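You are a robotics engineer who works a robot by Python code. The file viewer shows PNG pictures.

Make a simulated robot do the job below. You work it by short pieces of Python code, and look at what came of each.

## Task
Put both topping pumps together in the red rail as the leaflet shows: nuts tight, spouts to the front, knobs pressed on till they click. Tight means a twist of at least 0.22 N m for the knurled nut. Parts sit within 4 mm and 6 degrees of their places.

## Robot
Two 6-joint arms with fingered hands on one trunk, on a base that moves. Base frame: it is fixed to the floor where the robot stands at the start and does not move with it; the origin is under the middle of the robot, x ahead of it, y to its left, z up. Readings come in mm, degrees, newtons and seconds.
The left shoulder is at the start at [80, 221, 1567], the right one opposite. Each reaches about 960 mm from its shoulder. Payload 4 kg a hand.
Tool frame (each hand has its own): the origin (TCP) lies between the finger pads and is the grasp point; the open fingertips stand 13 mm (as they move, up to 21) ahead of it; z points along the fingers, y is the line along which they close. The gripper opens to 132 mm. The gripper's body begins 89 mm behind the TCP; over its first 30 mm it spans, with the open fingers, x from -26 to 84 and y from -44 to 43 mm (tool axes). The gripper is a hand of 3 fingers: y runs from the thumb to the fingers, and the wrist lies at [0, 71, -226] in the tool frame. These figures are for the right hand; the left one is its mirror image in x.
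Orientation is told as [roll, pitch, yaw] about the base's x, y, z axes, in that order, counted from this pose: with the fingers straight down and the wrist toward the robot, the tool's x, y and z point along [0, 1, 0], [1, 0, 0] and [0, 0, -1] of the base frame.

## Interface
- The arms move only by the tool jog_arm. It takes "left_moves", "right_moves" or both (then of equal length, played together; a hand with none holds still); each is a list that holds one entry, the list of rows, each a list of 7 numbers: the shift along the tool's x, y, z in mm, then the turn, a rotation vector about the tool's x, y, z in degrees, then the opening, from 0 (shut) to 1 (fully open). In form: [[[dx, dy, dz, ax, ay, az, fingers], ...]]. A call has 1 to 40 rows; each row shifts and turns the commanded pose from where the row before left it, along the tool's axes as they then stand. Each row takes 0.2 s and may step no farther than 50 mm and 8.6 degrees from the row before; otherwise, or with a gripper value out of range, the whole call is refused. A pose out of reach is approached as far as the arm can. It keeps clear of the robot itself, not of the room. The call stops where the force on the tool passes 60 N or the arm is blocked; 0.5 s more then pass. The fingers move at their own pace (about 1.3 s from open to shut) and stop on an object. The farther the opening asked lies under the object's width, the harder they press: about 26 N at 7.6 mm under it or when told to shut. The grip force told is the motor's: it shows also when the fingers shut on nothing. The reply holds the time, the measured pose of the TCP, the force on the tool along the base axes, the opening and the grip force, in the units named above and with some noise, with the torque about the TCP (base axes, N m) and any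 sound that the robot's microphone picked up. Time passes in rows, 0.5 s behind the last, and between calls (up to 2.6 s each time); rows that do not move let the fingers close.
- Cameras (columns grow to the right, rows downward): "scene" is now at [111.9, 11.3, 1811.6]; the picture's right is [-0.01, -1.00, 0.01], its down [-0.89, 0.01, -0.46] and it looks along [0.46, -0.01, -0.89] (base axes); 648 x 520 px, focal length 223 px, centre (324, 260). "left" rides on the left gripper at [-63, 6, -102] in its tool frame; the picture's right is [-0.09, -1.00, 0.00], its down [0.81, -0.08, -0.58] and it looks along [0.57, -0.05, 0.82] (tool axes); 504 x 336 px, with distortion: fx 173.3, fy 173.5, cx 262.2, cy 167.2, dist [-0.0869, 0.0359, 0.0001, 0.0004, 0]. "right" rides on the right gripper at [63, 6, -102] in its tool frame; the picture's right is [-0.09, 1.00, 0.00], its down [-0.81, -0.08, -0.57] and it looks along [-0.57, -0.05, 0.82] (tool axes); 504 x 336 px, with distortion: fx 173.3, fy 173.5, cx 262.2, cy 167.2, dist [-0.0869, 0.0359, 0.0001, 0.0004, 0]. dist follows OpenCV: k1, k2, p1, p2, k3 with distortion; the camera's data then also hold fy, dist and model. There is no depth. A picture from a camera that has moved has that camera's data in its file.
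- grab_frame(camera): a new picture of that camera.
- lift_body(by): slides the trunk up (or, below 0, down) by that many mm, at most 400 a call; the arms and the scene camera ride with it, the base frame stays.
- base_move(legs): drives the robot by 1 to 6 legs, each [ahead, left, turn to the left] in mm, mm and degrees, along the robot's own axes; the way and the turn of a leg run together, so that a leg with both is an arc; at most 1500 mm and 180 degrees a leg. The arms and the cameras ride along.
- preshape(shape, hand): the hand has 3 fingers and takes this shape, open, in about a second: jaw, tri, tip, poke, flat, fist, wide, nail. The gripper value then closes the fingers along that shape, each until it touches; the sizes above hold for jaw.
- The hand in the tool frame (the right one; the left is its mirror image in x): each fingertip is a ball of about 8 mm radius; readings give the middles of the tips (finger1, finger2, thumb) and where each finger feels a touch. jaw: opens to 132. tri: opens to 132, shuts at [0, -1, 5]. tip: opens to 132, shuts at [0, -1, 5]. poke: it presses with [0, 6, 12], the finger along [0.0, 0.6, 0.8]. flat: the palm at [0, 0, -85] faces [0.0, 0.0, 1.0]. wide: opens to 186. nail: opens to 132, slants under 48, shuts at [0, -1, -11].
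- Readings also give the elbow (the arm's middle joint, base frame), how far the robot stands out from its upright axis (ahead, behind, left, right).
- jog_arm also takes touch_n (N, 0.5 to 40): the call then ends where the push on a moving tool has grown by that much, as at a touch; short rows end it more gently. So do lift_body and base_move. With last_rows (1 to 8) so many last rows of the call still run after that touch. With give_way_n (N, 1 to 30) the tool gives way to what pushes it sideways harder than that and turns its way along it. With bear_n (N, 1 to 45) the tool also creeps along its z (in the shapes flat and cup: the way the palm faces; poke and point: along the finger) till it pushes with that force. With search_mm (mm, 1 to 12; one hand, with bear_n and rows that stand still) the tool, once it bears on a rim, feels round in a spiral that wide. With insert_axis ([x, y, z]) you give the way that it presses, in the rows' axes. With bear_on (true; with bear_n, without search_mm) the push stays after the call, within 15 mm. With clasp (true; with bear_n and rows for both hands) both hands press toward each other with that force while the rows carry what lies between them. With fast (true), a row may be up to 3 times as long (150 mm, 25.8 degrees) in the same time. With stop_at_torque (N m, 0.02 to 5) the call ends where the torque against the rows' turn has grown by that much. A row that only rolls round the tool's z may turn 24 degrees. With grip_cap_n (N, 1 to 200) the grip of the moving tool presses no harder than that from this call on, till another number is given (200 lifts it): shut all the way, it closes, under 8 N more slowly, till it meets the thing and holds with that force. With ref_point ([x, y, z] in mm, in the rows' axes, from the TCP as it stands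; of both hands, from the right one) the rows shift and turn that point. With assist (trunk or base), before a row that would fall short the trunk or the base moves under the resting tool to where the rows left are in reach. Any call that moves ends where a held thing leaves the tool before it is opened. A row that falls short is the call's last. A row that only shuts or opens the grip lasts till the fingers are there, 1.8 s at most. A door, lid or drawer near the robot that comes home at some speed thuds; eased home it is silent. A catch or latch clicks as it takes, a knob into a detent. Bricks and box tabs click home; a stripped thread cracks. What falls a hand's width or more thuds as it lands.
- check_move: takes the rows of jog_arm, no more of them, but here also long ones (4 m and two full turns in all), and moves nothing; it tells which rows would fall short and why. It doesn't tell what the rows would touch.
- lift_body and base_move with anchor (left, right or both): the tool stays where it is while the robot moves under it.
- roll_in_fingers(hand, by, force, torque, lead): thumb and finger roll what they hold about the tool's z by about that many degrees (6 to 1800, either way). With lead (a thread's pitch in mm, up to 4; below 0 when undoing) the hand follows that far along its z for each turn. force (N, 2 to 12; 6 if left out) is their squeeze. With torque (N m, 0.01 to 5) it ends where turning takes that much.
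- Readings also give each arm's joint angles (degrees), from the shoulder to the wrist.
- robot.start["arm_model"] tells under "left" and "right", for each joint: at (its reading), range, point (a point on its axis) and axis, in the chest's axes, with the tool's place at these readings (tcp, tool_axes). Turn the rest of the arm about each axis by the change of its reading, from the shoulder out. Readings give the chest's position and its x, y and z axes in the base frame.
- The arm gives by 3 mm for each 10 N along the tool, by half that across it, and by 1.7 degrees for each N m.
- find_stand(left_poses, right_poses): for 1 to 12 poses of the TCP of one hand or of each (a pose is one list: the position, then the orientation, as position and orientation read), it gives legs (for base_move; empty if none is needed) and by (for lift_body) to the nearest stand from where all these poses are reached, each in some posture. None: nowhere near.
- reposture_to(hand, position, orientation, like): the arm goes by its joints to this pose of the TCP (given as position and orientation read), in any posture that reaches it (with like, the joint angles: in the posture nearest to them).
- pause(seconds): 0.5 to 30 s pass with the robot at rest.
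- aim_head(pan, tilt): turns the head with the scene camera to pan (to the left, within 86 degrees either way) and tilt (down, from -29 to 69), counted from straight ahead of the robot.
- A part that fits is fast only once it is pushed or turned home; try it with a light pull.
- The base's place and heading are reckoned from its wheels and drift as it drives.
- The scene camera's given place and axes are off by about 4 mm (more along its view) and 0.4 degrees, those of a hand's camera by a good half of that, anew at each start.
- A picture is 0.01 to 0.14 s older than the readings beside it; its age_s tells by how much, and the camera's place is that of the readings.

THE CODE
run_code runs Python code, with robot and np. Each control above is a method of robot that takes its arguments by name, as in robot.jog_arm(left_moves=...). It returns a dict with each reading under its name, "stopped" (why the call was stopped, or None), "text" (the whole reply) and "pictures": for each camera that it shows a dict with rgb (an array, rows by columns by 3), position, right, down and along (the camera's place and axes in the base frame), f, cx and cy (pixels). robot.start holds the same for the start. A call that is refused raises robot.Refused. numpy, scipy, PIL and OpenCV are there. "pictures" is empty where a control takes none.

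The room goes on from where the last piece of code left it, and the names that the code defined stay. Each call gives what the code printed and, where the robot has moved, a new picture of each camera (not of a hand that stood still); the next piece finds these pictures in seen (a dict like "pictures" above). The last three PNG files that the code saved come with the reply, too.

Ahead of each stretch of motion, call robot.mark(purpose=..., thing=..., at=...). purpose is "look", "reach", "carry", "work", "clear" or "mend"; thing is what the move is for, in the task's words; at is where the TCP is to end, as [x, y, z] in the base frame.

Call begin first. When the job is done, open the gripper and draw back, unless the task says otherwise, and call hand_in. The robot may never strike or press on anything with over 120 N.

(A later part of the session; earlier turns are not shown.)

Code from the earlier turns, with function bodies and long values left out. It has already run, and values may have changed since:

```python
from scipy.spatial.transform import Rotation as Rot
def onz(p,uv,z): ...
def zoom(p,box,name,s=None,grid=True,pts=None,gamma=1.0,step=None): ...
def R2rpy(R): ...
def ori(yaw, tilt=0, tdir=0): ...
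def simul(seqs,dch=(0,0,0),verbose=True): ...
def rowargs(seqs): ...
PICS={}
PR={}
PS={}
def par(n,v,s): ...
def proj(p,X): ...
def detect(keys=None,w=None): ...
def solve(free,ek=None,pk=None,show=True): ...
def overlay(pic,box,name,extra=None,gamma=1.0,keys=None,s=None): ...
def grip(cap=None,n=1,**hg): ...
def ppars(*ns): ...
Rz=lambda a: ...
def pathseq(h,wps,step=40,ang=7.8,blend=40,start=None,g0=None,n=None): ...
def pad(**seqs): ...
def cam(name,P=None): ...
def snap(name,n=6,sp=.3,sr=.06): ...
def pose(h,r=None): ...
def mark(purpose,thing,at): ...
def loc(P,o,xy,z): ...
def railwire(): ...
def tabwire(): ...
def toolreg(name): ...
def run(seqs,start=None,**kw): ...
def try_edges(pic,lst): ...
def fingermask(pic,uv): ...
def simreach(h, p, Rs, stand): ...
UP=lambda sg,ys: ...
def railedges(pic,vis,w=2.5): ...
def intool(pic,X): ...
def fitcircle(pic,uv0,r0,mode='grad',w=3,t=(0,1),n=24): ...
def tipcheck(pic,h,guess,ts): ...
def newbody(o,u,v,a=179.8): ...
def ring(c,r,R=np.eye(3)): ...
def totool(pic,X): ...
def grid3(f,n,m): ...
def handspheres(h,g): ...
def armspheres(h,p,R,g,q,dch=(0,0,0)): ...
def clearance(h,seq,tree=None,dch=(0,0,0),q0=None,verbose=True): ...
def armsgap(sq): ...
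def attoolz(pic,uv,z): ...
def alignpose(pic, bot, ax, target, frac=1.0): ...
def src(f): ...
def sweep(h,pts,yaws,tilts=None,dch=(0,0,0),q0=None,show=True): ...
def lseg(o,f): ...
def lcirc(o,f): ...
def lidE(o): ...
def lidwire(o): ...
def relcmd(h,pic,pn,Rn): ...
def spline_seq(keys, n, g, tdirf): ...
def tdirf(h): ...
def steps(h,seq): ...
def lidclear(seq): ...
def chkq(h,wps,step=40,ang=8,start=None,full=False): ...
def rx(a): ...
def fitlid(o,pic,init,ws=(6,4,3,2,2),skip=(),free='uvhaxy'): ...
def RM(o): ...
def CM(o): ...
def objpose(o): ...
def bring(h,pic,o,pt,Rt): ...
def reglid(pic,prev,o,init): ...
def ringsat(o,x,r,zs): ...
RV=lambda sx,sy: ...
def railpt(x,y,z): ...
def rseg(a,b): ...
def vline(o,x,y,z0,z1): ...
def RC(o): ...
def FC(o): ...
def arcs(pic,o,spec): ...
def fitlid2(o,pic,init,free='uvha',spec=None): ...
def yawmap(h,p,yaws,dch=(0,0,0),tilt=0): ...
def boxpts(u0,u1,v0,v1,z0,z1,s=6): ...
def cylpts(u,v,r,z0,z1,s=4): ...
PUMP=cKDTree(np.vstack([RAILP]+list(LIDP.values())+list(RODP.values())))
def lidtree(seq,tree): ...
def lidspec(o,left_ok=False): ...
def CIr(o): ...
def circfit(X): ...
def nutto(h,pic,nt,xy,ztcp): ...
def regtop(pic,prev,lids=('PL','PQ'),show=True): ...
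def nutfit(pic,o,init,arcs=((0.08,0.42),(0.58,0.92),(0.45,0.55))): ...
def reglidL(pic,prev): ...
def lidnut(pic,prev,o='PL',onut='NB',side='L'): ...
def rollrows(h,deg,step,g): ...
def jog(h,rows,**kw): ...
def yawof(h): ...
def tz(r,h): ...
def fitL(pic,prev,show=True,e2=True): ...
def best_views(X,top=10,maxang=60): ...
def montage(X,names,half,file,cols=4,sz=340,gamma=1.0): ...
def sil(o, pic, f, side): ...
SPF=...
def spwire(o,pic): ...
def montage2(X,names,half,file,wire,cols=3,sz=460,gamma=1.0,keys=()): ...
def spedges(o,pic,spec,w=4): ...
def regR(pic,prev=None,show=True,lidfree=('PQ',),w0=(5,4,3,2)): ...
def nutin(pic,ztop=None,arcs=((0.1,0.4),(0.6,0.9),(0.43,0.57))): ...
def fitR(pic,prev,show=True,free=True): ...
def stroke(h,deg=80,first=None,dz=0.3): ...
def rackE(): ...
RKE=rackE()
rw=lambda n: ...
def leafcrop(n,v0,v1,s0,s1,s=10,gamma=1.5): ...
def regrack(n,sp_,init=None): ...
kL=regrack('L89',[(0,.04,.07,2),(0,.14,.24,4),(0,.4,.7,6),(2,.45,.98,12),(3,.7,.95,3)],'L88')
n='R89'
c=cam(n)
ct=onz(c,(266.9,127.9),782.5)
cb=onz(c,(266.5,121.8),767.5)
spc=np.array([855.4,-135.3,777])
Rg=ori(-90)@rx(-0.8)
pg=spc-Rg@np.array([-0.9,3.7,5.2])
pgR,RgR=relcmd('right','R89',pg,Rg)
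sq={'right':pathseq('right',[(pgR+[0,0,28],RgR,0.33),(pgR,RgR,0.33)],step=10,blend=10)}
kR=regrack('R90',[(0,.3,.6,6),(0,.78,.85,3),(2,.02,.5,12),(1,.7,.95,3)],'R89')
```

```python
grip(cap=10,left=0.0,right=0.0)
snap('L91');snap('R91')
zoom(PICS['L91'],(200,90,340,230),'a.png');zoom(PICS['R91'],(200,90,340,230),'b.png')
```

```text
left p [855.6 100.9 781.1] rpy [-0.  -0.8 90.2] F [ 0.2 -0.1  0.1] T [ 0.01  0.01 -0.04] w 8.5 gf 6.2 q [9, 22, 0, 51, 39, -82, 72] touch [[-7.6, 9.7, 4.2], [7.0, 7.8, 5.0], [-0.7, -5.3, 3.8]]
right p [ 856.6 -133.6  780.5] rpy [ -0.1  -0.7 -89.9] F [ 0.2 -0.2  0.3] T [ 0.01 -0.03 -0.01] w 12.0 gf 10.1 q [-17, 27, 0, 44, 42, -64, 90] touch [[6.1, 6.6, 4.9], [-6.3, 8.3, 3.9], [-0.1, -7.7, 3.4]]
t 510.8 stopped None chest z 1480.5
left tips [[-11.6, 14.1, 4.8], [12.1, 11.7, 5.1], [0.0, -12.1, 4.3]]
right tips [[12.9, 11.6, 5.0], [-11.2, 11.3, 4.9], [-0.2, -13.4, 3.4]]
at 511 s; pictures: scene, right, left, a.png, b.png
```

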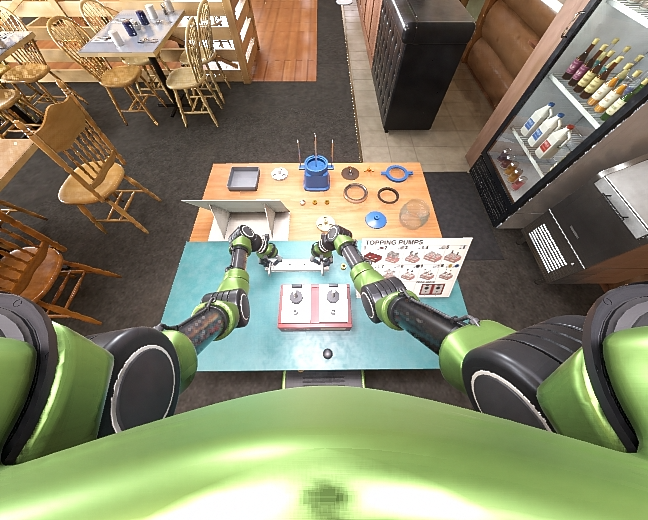

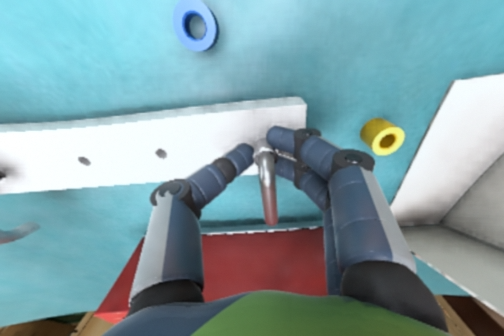

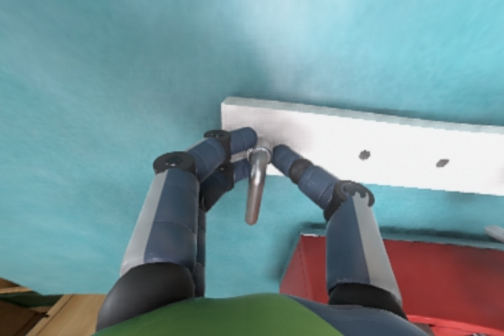

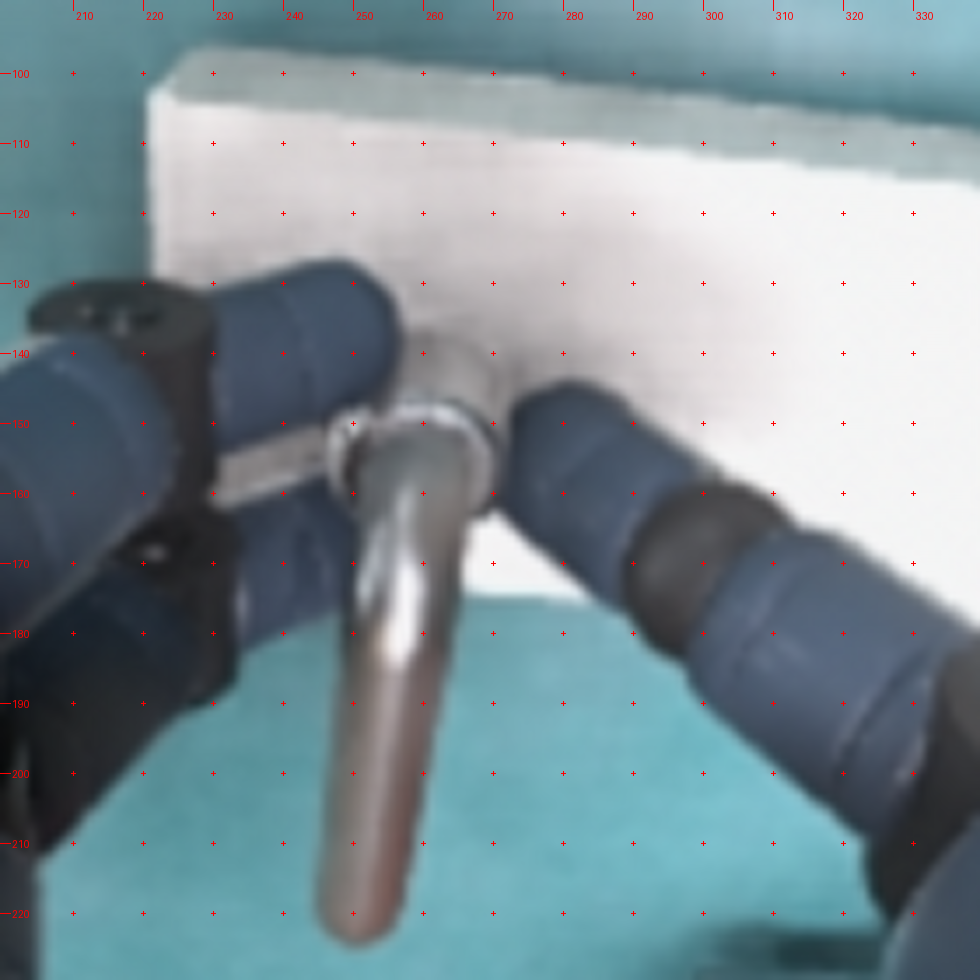

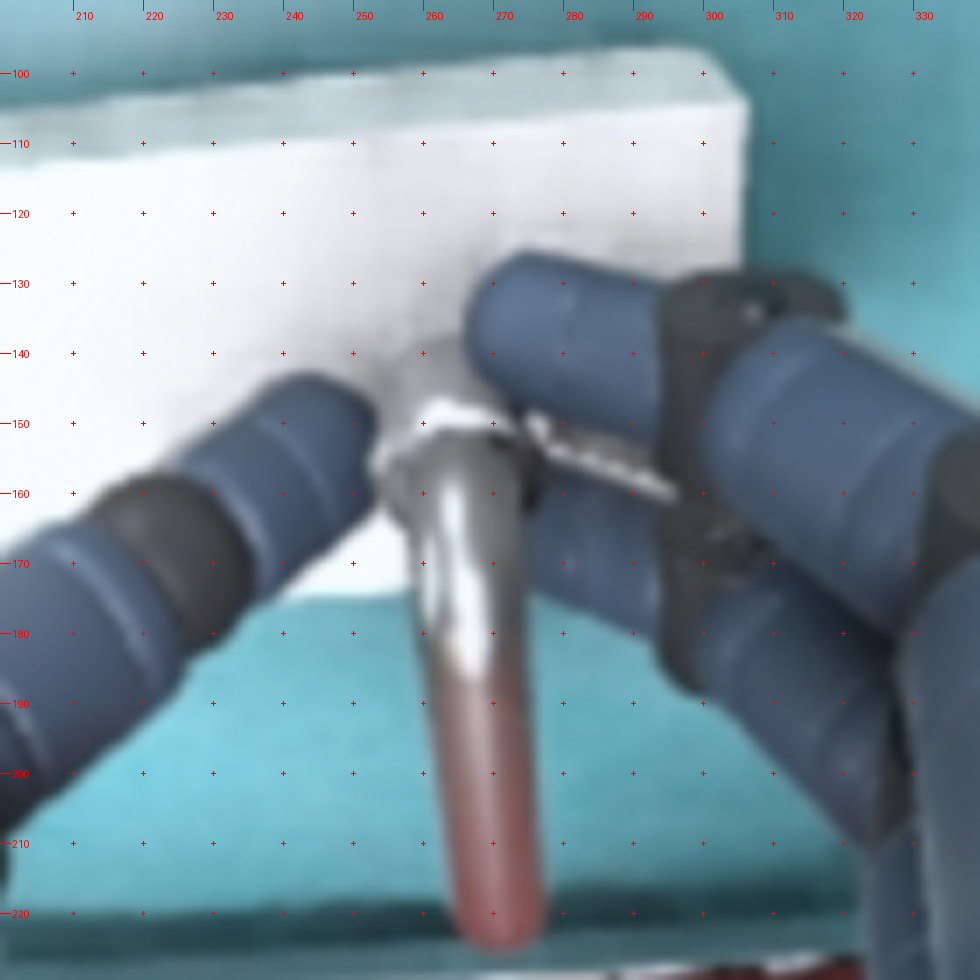

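```python
pl,Rl=pose('left');pr,Rr=pose('right')
mark('carry','spouts',(601,-33,945))
zs=[0,2,6,12,19,27,36,44,50]
sq={'left':[(pl+[0,0,z],Rl,0.0) for z in zs],'right':[(pr+[0,0,z],Rr,0.0) for z in zs]}
run(sq,grip_cap_n=12)
snap('L92');snap('R92');snap('S92')
zoom(PICS['L92'],(200,90,340,230),'a.png');zoom(PICS['R92'],(200,90,340,230),'b.png');zoom(PICS['R92'],(0,130,110,240),'c.png')
```

```text
left p [854.7 101.7 831.8] rpy [-0.2 -0.8 90.2] F [-0.2  0.1  0.4] T [0.03 0.   0.  ] w 8.5 gf 8.5 q [9, 19, 0, 65, 39, -90, 78] touch [[-8.3, 9.6, 6.1], [7.2, 7.8, 4.7], [-0.6, -4.3, 4.3]]
right p [ 855.  -133.7  831. ] rpy [ -0.   -0.8 -89.8] F [-1.3 -0.  -0.2] T [-0.01 -0.01 -0.02] w 11.3 gf 12.0 q [-17, 23, 0, 60, 39, -72, 98] touch [[7.1, 7.3, 5.0], [-6.8, 6.9, 4.5], [-0.2, -7.6, 3.1]]
t 513.1 stopped None chest z 1480.5
at 513 s; pictures: scene, right, left, a.png, b.png, c.png
```

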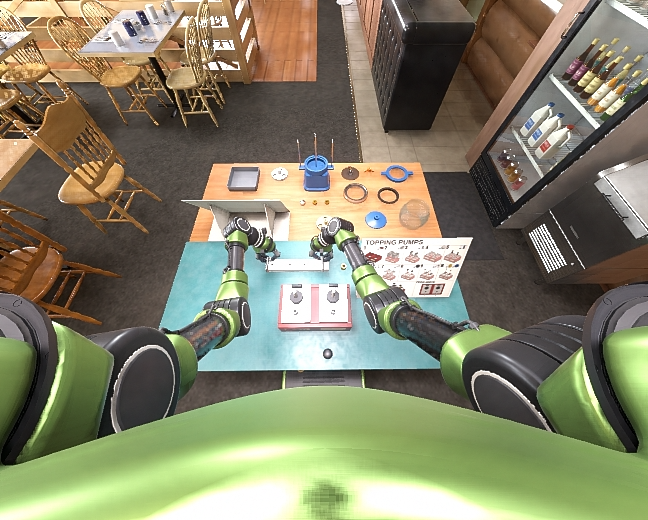

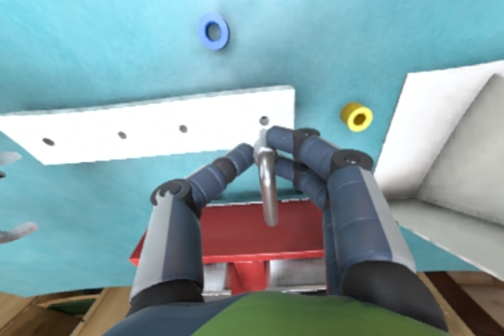

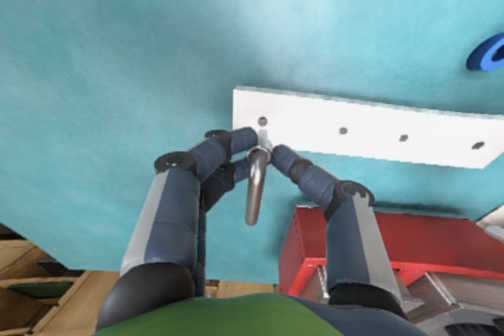

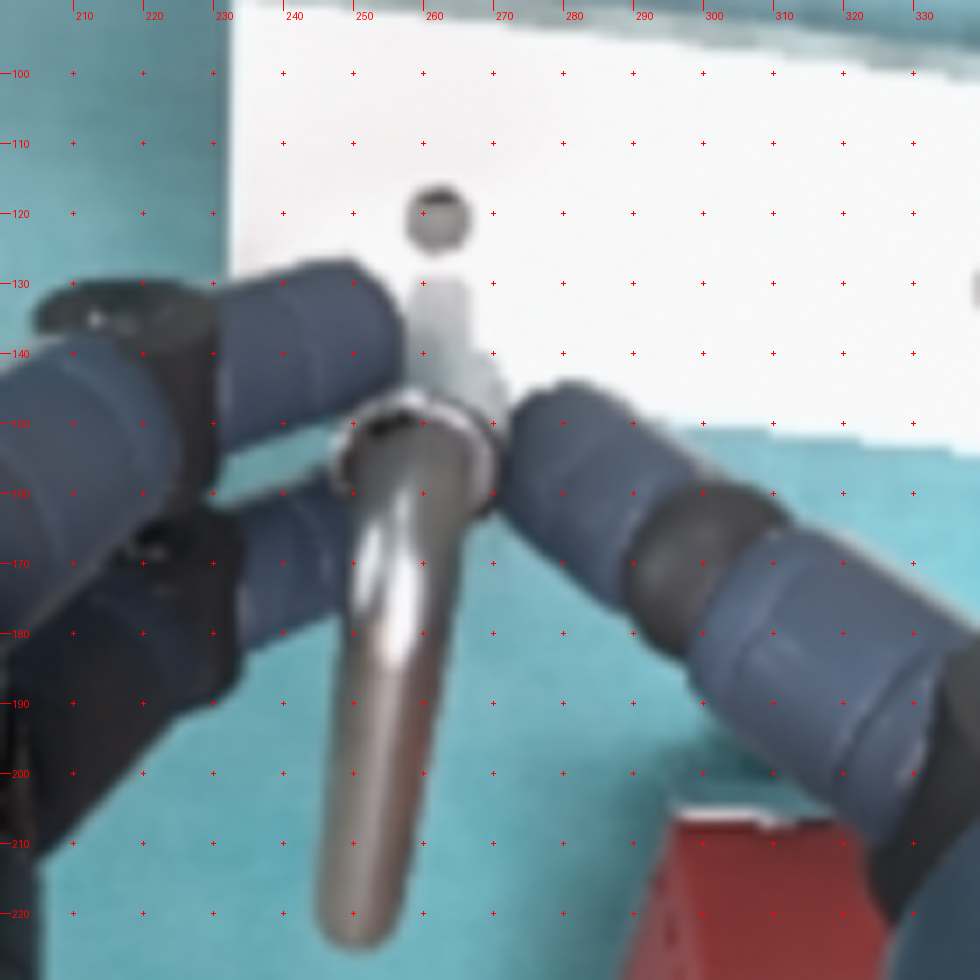

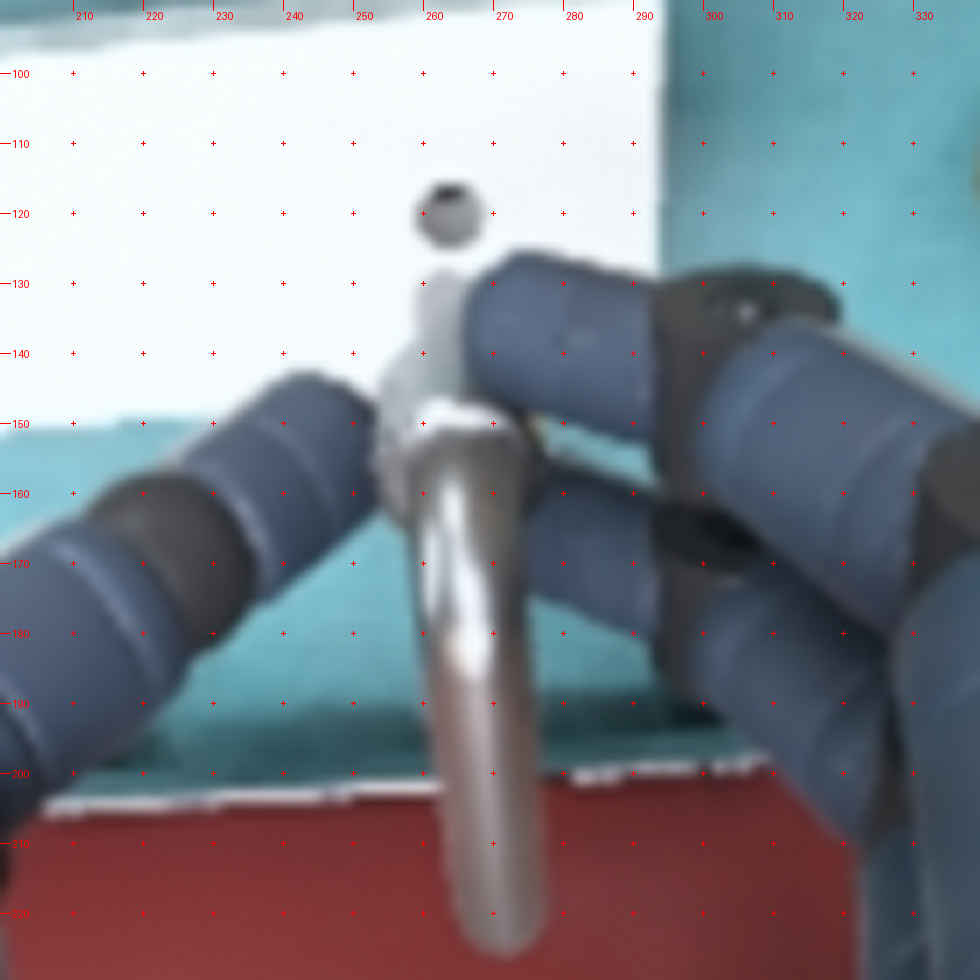

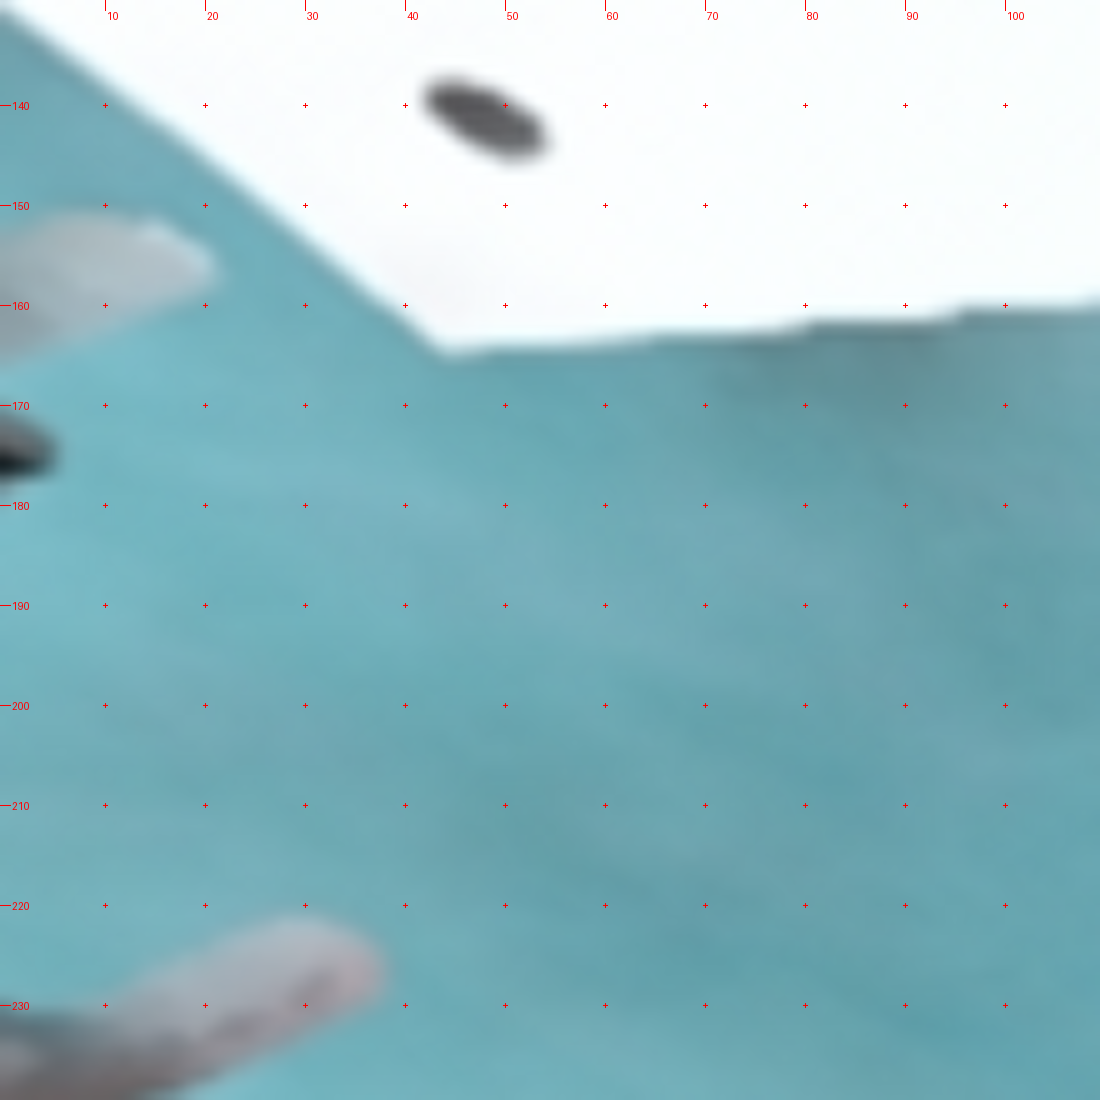

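```python
def regrack2(n,sp_,init):
    for k in ppars(n): par(k,0,1.5 if '_t' in k else 0.15);PR[k]=PR[k.replace(n,init)]
    ks=try_edges(n,[(RKE[i],a,b,m,'grad',3) for i,a,b,m in sp_])
    for w in (2,1.5): detect(ks,w=w);solve(ppars(n),ks,[],show=(w==1.5))
    print(n,[round(PR[k],2) for k in ppars(n)],toolreg(n)[0].round(1))
    return ks
kL=regrack2('L92',[(0,.25,.85,10),(2,.3,.98,12),(3,.5,.95,4)],'L88')
kR=regrack2('R92',[(0,.02,.72,12),(2,.02,.7,14),(1,.5,.95,4),(3,.1,.9,5)],'R89')
par('sprp',4,0.6);par('spLp',20,5)
SPF['plug']=lambda P:((0,0,-P['spLp']),(0,0,0),P['sprp'])
_spw=lambda o,pic:[sil(o,pic,f,s)(PR,np.linspace(0,1,8)) for f in SPF.values() for s in (1,-1)]+[lcirc(o,lambda P:(0,0,z_,r_))(PR,np.linspace(0,1,30)) for z_,r_ in ((0,PR['sprc']),(PR['spzc'],PR['sprc']),(-PR['spLp'],PR['sprp']))]
spwire=_spw
def spinit(o,pic,t,yaw=180):
    w_=totool(pic,t)[0];PR[o+'u'],PR[o+'v'],PR[o+'h']=w_;PR[o+'a']=yaw
    for k,s in zip('uvhaxy',(3,3,0.7,8,4,4)): par(o+k,PR[o+k] if k not in 'xy' else (0 if k=='x' else 1.5),s)
spinit('SL','L92',(0.3,2.6,15.1),178);spinit('SR','R92',(-0.5,2.3,14.3),181)
montage2(totool('L92',(5,0,10))[0],['L92','R92'],40,'a.png',lambda n:spwire('SL',n),cols=2,sz=700)
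montage2(totool('R92',(-5,0,10))[0],['R92','L92'],40,'b.png',lambda n:spwire('SR',n),cols=2,sz=700)
```

```text
rms px {'L92_2x': 0.74}
L92 [1.12, -0.78, -0.72, 0.05, -0.02, 0.07] [855.9 100.9 831. ]

rms px {}
R92 [0.44, 1.43, -0.46, 0.01, -0.09, 0.08] [ 855.5 -132.1  830.5]
at 513 s; pictures: a.png, b.png
```

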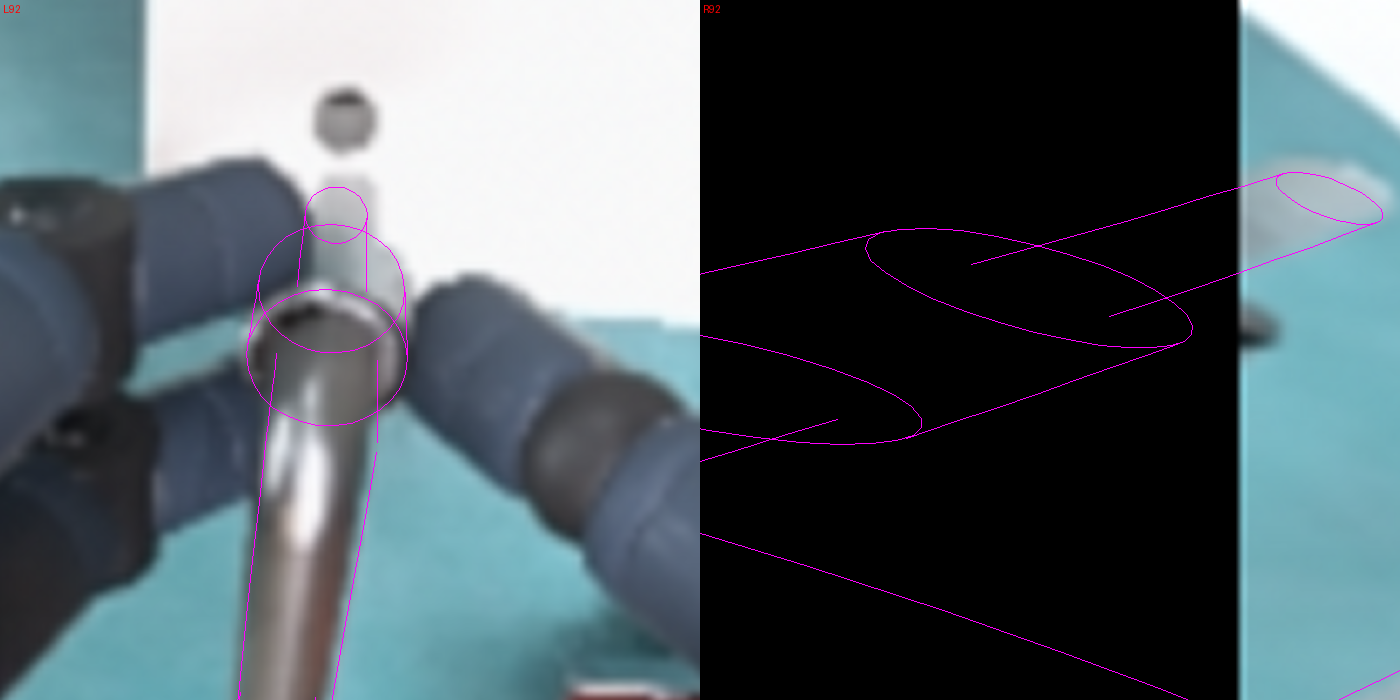

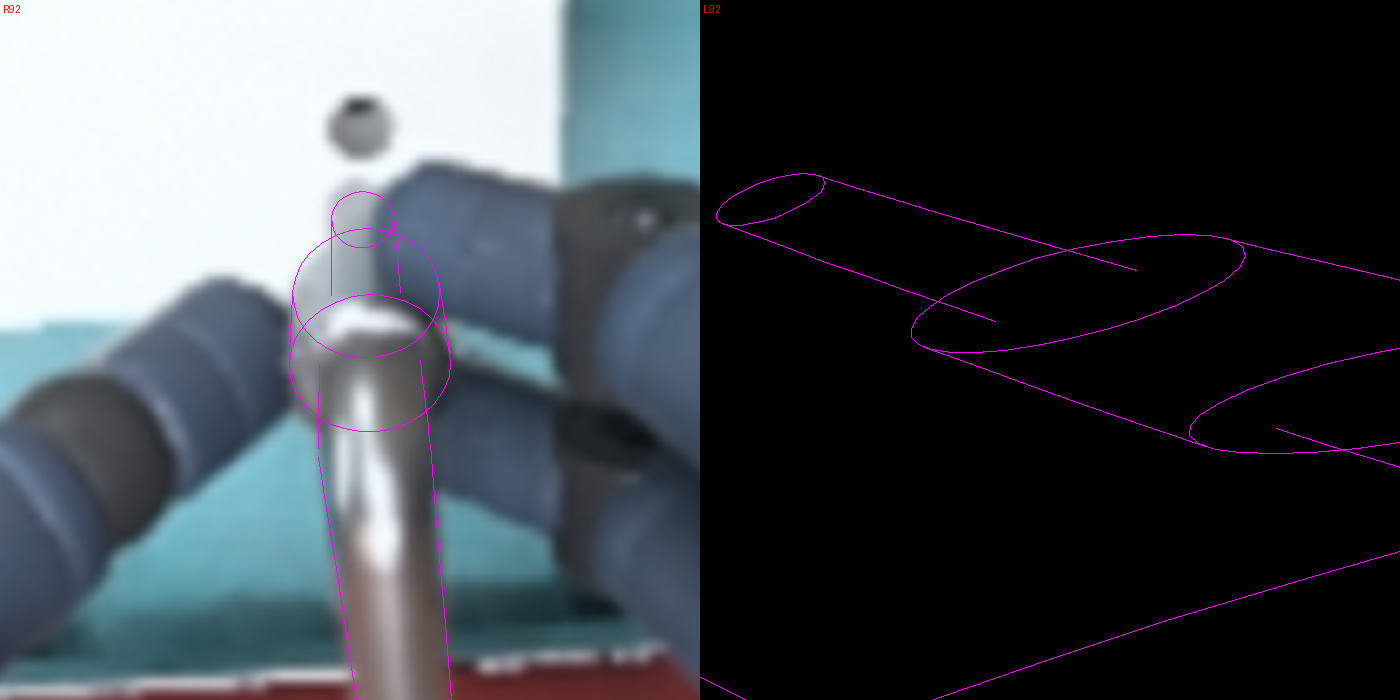

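```python
PR['spLp']=21.5;PR['sprt']=5.05;PR['sprc']=8.4;PR['SLy']=3;PR['SRy']=3;PR['SLx']=0
plugb=lambda o:lcirc(o,lambda P:(0,0,-P['spLp'],P['sprp']))
colb=lambda o:lcirc(o,lambda P:(0,0,0,P['sprc']))
colt=lambda o:lcirc(o,lambda P:(0,0,P['spzc'],P['sprc']))
def S_(o,pic,part,s): return sil(o,pic,SPF[part],s)
# which side is which
for s in (1,-1): print(s,proj(cam('L92'),S_('SL','L92','plug',s)(PR,[.3])).round(1),proj(cam('R92'),S_('SR','R92','plug',s)(PR,[.3])).round(1),proj(cam('L92'),colb('SL')(PR,[.5+.1*s])).round(1))
kA=try_edges('L92',[(S_('SL','L92','plug',-1),.05,.35,4,'grad',2),(S_('SL','L92','plug',1),.05,.3,3,'grad',2),(plugb('SL'),.42,.58,3,'grad',3),(colb('SL'),.27,.38,4,'grad',2),(S_('SL','L92','arm',1),.3,.85,8,'teal',2),(S_('SL','L92','arm',-1),.3,.85,8,'teal',2)])
kA+=try_edges('R92',[(S_('SL','R92','plug',1),.1,.3,3,'grad',4),(S_('SL','R92','plug',-1),.05,.4,4,'grad',3),(plugb('SL'),.15,.4,4,'grad',3)])
kB=try_edges('R92',[(S_('SR','R92','plug',1),.05,.35,4,'grad',2),(plugb('SR'),.45,.62,3,'grad',3),(colb('SR'),.6,.73,4,'grad',2),(S_('SR','R92','arm',1),.3,.85,8,'grad',2),(S_('SR','R92','arm',-1),.3,.85,8,'grad',2)])
detect(kA+kB,w=2.5)
montage2(totool('L92',(5,0,10))[0],['L92','R92'],40,'a.png',lambda n:spwire('SL',n),cols=2,sz=700,keys=kA)
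montage2(totool('R92',(-5,0,10))[0],['R92'],40,'b.png',lambda n:spwire('SR',n),cols=1,sz=700,keys=kB)
```

```text
1 [[265.5 137.4]] [[268.9 135.8]] [[254.7 137.9]]
-1 [[256.1 136.8]] [[259.5 136.4]] [[267.7 139.5]]
at 513 s; pictures: a.png, b.png
```

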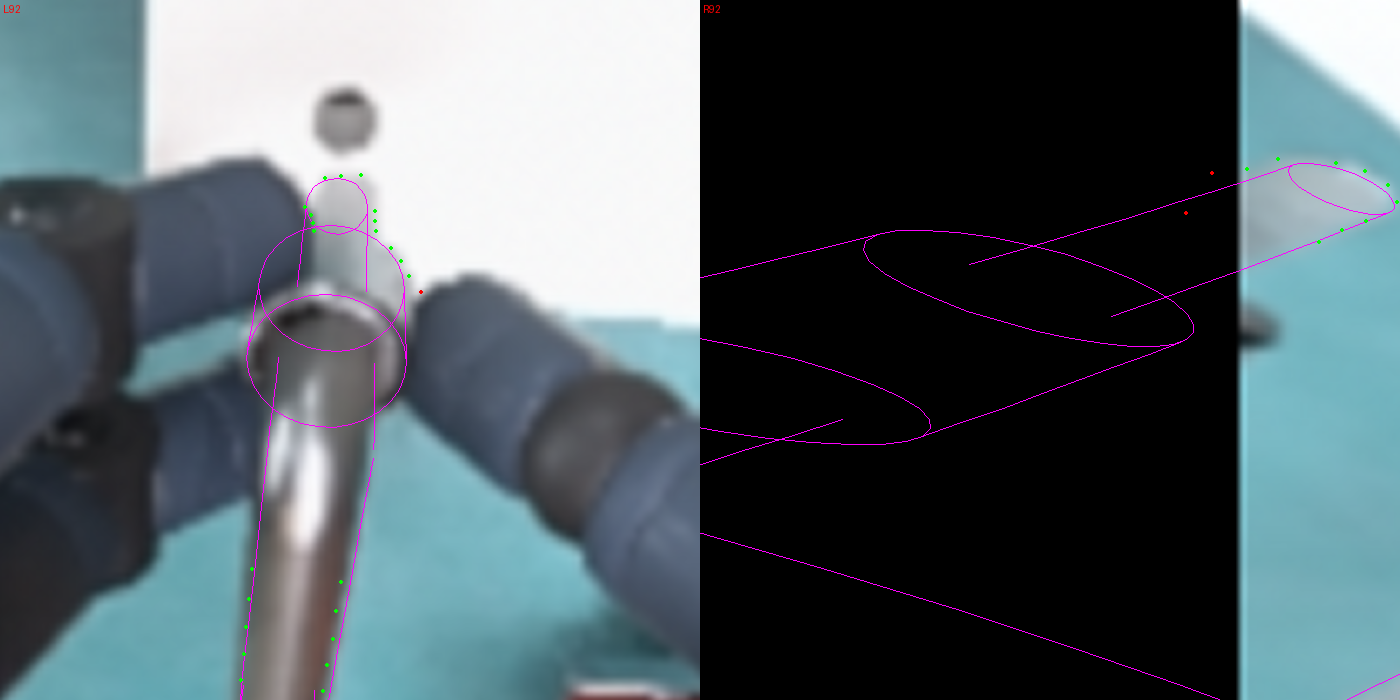

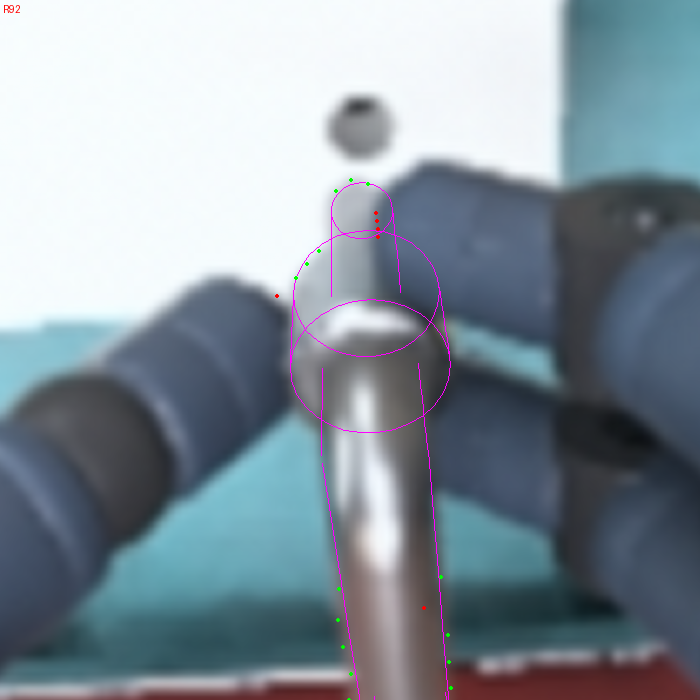

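```python
kA=try_edges('L92',[(S_('SL','L92','plug',1),.05,.35,4,'grad',2),(plugb('SL'),.44,.56,3,'grad',3),(colb('SL'),.32,.39,3,'grad',2),(S_('SL','L92','arm',1),.3,.85,8,'grad',2),(S_('SL','L92','arm',-1),.3,.85,8,'grad',2),(colt('SL'),.62,.8,5,'grad',2)])
kA+=try_edges('R92',[(S_('SL','R92','plug',1),.05,.15,2,'grad',4),(S_('SL','R92','plug',-1),.05,.4,4,'grad',3),(plugb('SL'),.15,.4,4,'grad',3)])
kB=try_edges('R92',[(S_('SR','R92','plug',-1),.05,.35,4,'grad',2),(plugb('SR'),.48,.62,3,'grad',3),(colb('SR'),.6,.7,4,'grad',2),(S_('SR','R92','arm',1),.3,.85,8,'grad',2),(S_('SR','R92','arm',-1),.3,.85,8,'grad',2),(colt('SR'),.78,.84,3,'grad',2)])
par('spLp',21.5,1.5);par('sprp',4.2,.3);par('sprt',5.2,.3)
for o in ('SL','SR'): PS[o+'y']=(3,1.5);PS[o+'x']=(0,3)
fr=[o+k for o in ('SL','SR') for k in 'uvhaxy']+['spLp','sprp','sprt']
for w in (2.5,1.5): detect(kA+kB,w=w);solve(fr,kA+kB,[],show=(w==1.5))
montage2(totool('L92',(5,0,10))[0],['L92','R92'],40,'a.png',lambda n:spwire('SL',n),cols=2,sz=700,keys=kA)
montage2(totool('R92',(-5,0,10))[0],['R92'],40,'b.png',lambda n:spwire('SR',n),cols=1,sz=700,keys=kB)
HELD={}
for o,n,h in (('SL','L92','left'),('SR','R92','right')):
    po,Ro=objpose(o);pt,Rt_=toolreg(n);HELD[h]=(Rt_.T@(po-pt),Rt_.T@Ro)
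    print(o,'collar base in tool',HELD[h][0].round(2),'plug tip',(HELD[h][0]+HELD[h][1]@[0,0,-PR['spLp']]).round(2),'axis',HELD[h][1][:,2].round(3))
ris=lambda o:loc(PR,o,[[PR['ls'],0]],24)[0]
print(PR['ls'],ris('PL').round(1),ris('PQ').round(1))
rr=lambda n:[ring(ris(o),r_) for o in('PL','PQ') for r_ in (8.5,5)]+[ring(ris(o)-[0,0,24],8.5) for o in('PL','PQ')]
montage2(ris('PL'),['R80','R87','R88'],22,'c.png',rr,cols=3,sz=460)
```

```text
SLu=855.71±0.22  SLv=103.30±0.14  SLh=816.09±0.53  SLa=177.53±0.44  SLx=1.44±0.50  SLy=5.03±0.73  SRu=854.92±0.40  SRv=-134.60±0.16  SRh=816.78±0.65  SRa=179.52±0.46  SRx=-0.94±0.50  SRy=3.76±0.96  spLp=21.66±0.55  sprp=4.20±0.15  sprt=5.51±0.08
rms px {'L92_14x': 0.61, 'R92_20x': 0.93}
SL collar base in tool [ 0.26  2.18 14.93] plug tip [-1.54  1.26 36.49] axis [ 0.08  0.04 -1.  ]
SR collar base in tool [-0.58  2.34 13.74] plug tip [ 0.85  1.72 35.34] axis [-0.07  0.03 -1.  ]
59.897926820199125 [601.4 -29.8 894.1] [ 601.8 -173.6  893.2]
at 513 s; pictures: a.png, b.png, c.png
```

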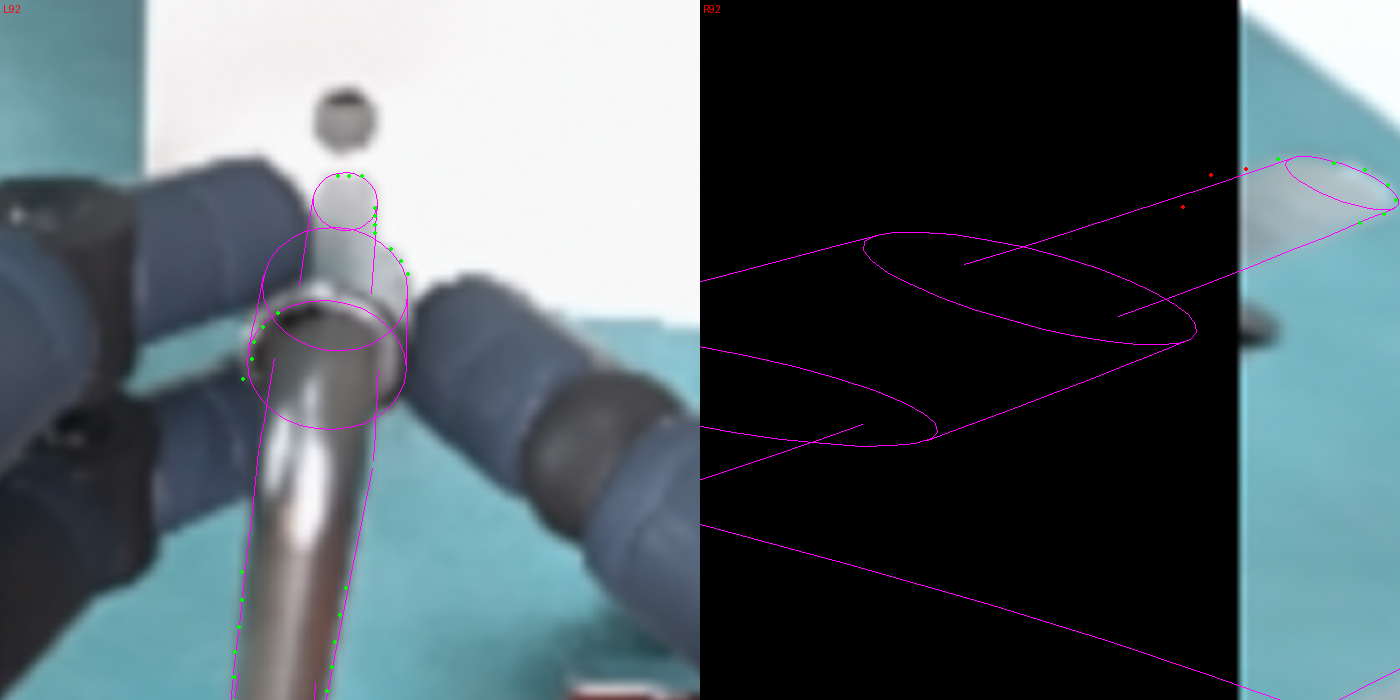

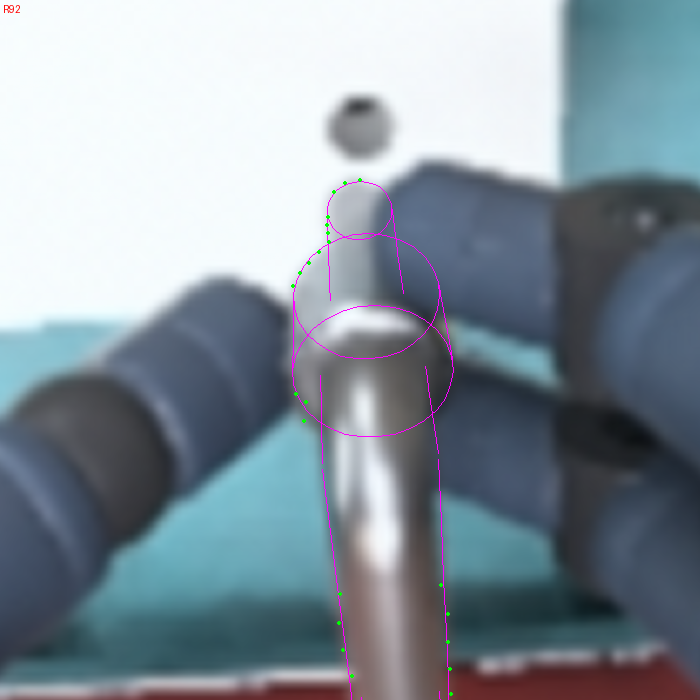

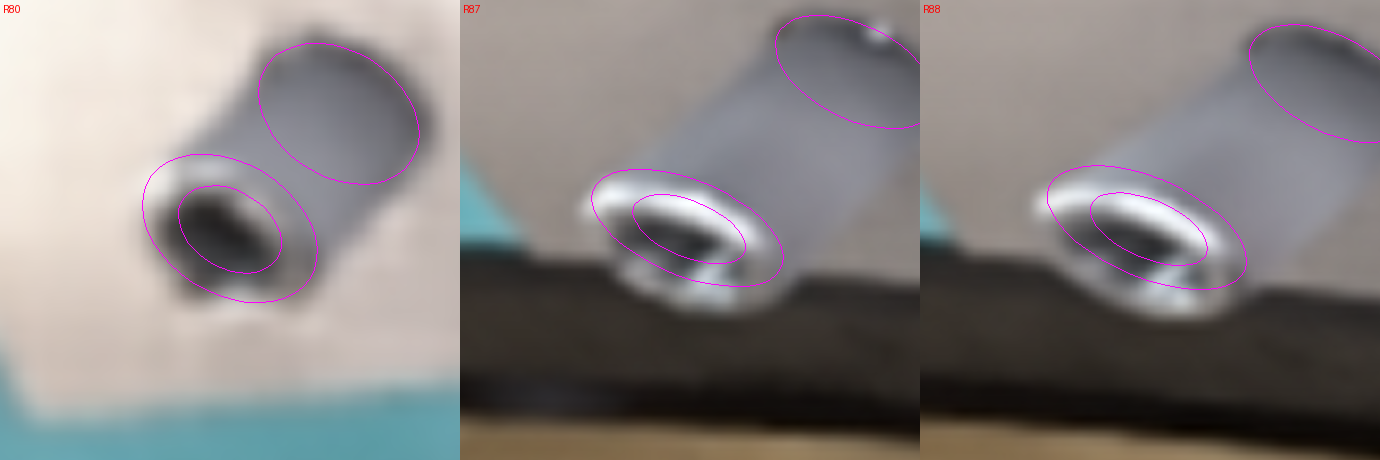

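```python
def Ry(a): return Rot.from_euler('y',a,degrees=True).as_matrix()
def Rxw(a): return Rot.from_euler('x',a,degrees=True).as_matrix()
for o,n,h,lean,lx in (('SL','L92','left',3.8,1.2),('SR','R92','right',3.5,-0.8)):
    po,Ro=objpose(o);tipw=po+Ro@[0,0,-PR['spLp']]
    Ro=Rz(PR[o+'a'])@Rot.from_euler('xy',[lx,lean],degrees=True).as_matrix()
    pt,Rt_=toolreg(n);HELD[h]=(Rt_.T@(tipw-pt),Rt_.T@Ro)
def spoutpose(h,tip,yaw=179.7):
    t,Rh=HELD[h];R=Rz(yaw)@Rh.T;return np.array(tip,float)-R@t,R
pL,RL=spoutpose('left',(601,-29.7,909));pR,RR=spoutpose('right',(601.5,-173.8,908))
pL-=np.array([1.0,1.5,1.3]);pR-=np.array([1.1,1.8,1.3])
print(pL.round(1),R2rpy(RL).round(1),pR.round(1),R2rpy(RR).round(1))
pl,Rl=pose('left');pr,Rr=pose('right')
sL=pathseq('left',[((780,90,905),None,0),((625,48,950),RL,0),(pL,RL,0)],step=26,blend=40)
sR=pathseq('right',[((800,-140,950),None,0),((690,-165,994),None,0),((618,-174,994),RR,0),(pR,RR,0)],step=26,blend=25)
sq=pad(left=sL,right=sR)
simul(sq);print(armsgap(sq));clearance('right',sq['right']);clearance('right',sq['right'],PUMP);clearance('left',sq['left'],PUMP)
for h in sq:
    t,Rh=HELD[h];pts=np.array([[0,0,0],[0,0,11],[0,0,22],[60,0,30],[30,0,51]]);print(h,[round(float(PUMP.query((t+pts@Rh.T)@R.T+p)[0].min())) for p,R,g in sq[h]])
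t_=robot.check_move(**rowargs(sq))['text'];print(t_[:160])
```

```text
[600.8 -33.8 944.1] [ 3.5 -2.1 92.2] [ 601.7 -172.9  942. ] [ -3.5  -1.5 -89.7]
left rows 16 min margin 5.6 at 9 [7, -10, 0, 118, 41, -109, 99] max err 0.0 end [-11, -17, 0, 124, 38, -98, 113]
right rows 16 min margin 14.6 at 10 [-22, -1, 0, 118, 37, -100, 125] max err 0.0 end [-26, -13, 0, 121, 35, -91, 123]
11.0
right leaflet clearance (40.9, [850.0, -202.0, 1072.0], np.float64(58.0)) at row 0 margin 14.6
right leaflet clearance (29.3, [622.0, -182.0, 964.0], np.float64(9.0)) at row 13 margin 14.6
left leaflet clearance (32.2, [619.0, -10.0, 961.0], np.float64(12.0)) at row 11 margin 5.6
left [81, 70, 68, 73, 69, 61, 56, 52, 50, 50, 45, 42, 26, 14, 14, 14]
right [57, 52, 52, 50, 55, 62, 46, 30, 30, 32, 14, 15, 33, 40, 22, 13]
every row is in reach
left fingertips at the last pose, as now bent (base frame): [[594.0, 154.0, 938.0], [572.0, 144.0, 940.0], [591.0, 126.0, 940.0]]
right fi
at 513 s; pictures: scene
```

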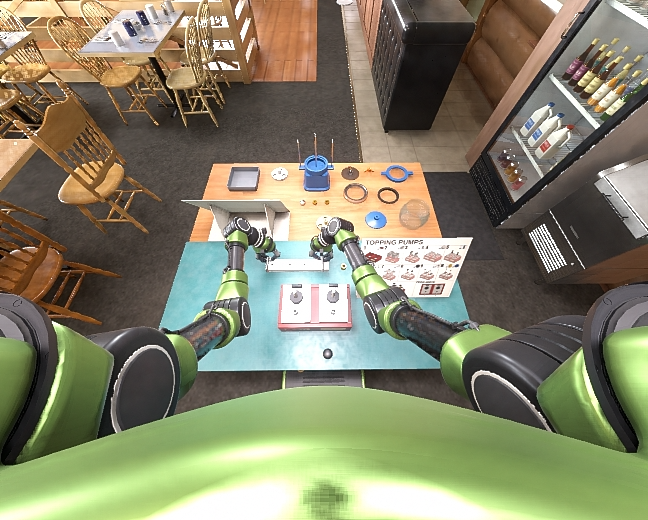

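```python
sR=pathseq('right',[((800,-150,915),None,0),((690,-232,950),None,0),((606,-236,946),RR,0)],step=22,blend=40)
sq=pad(left=sL,right=sR)
simul(sq);print(armsgap(sq));c1=clearance('right',sq['right']);c2=clearance('right',sq['right'],PUMP)
for h in sq:
    t,Rh=HELD[h];pts=np.array([[0,0,0],[0,0,11],[0,0,22],[60,0,30],[30,0,51]]);print(h,[round(float(PUMP.query((t+pts@Rh.T)@R.T+p)[0].min())) for p,R,g in sq[h]])
t_=robot.check_move(**rowargs(sq))['text'];print(t_[:60])
if 'every row' in t_ and c1[0]>20 and c2[0]>15:
    mark('carry','left spout',pL-[0,0,34])
    run(sq)
    snap('L93');snap('R93')
    zoom(PICS['L93'],(0,0,504,336),'a.png',s=3);zoom(PICS['R93'],(0,0,504,336),'b.png',s=3);zoom(PICS['L93'],(230,100,300,180),'c.png')
```

```text
left rows 16 min margin 5.6 at 9 [7, -10, 0, 118, 41, -109, 99] max err 0.0 end [-11, -17, 0, 124, 38, -98, 113]
right rows 16 min margin 15.0 at 11 [-12, -6, 0, 115, 39, -100, 113] max err 0.0 end [-13, -16, 0, 124, 38, -98, 114]
74.0
right leaflet clearance (38.1, [849.0, -204.0, 1069.0], np.float64(58.0)) at row 0 margin 15.0
right leaflet clearance (18.3, [675.0, -203.0, 961.0], np.float64(12.0)) at row 11 margin 15.0
left [81, 70, 68, 73, 69, 61, 56, 52, 50, 50, 45, 42, 26, 14, 14, 14]
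right [56, 48, 48, 39, 29, 28, 33, 25, 25, 31, 42, 44, 45, 44, 43, 43]
every row is in reach
left fingertips at the last pose, as n
left p [601.3 -34.1 943.2] rpy [ 3.7 -2.2 91.9] F [-0.4  0.3 -0.1] T [-0.03 -0.02  0.  ] w 7.9 gf 12.0 q [-13, -19, 0, 125, 37, -96, 114] touch [[-7.9, 10.0, 4.8], [6.7, 6.9, 4.3], [-0.8, -6.7, 4.0]]
right p [ 606.9 -235.4  944.6] rpy [ -3.1  -1.3 -89.8] F [0.  0.7 0.2] T [-0.02  0.02  0.01] w 11.3 gf 11.8 q [-12, -18, 0, 125, 38, -98, 112] touch [[7.0, 6.8, 5.1], [-7.0, 7.3, 4.4], [0.5, -8.4, 2.8]]
t 517.5 stopped None chest z 1481.7
at 517 s; pictures: scene, right, left, a.png, b.png, c.png
```

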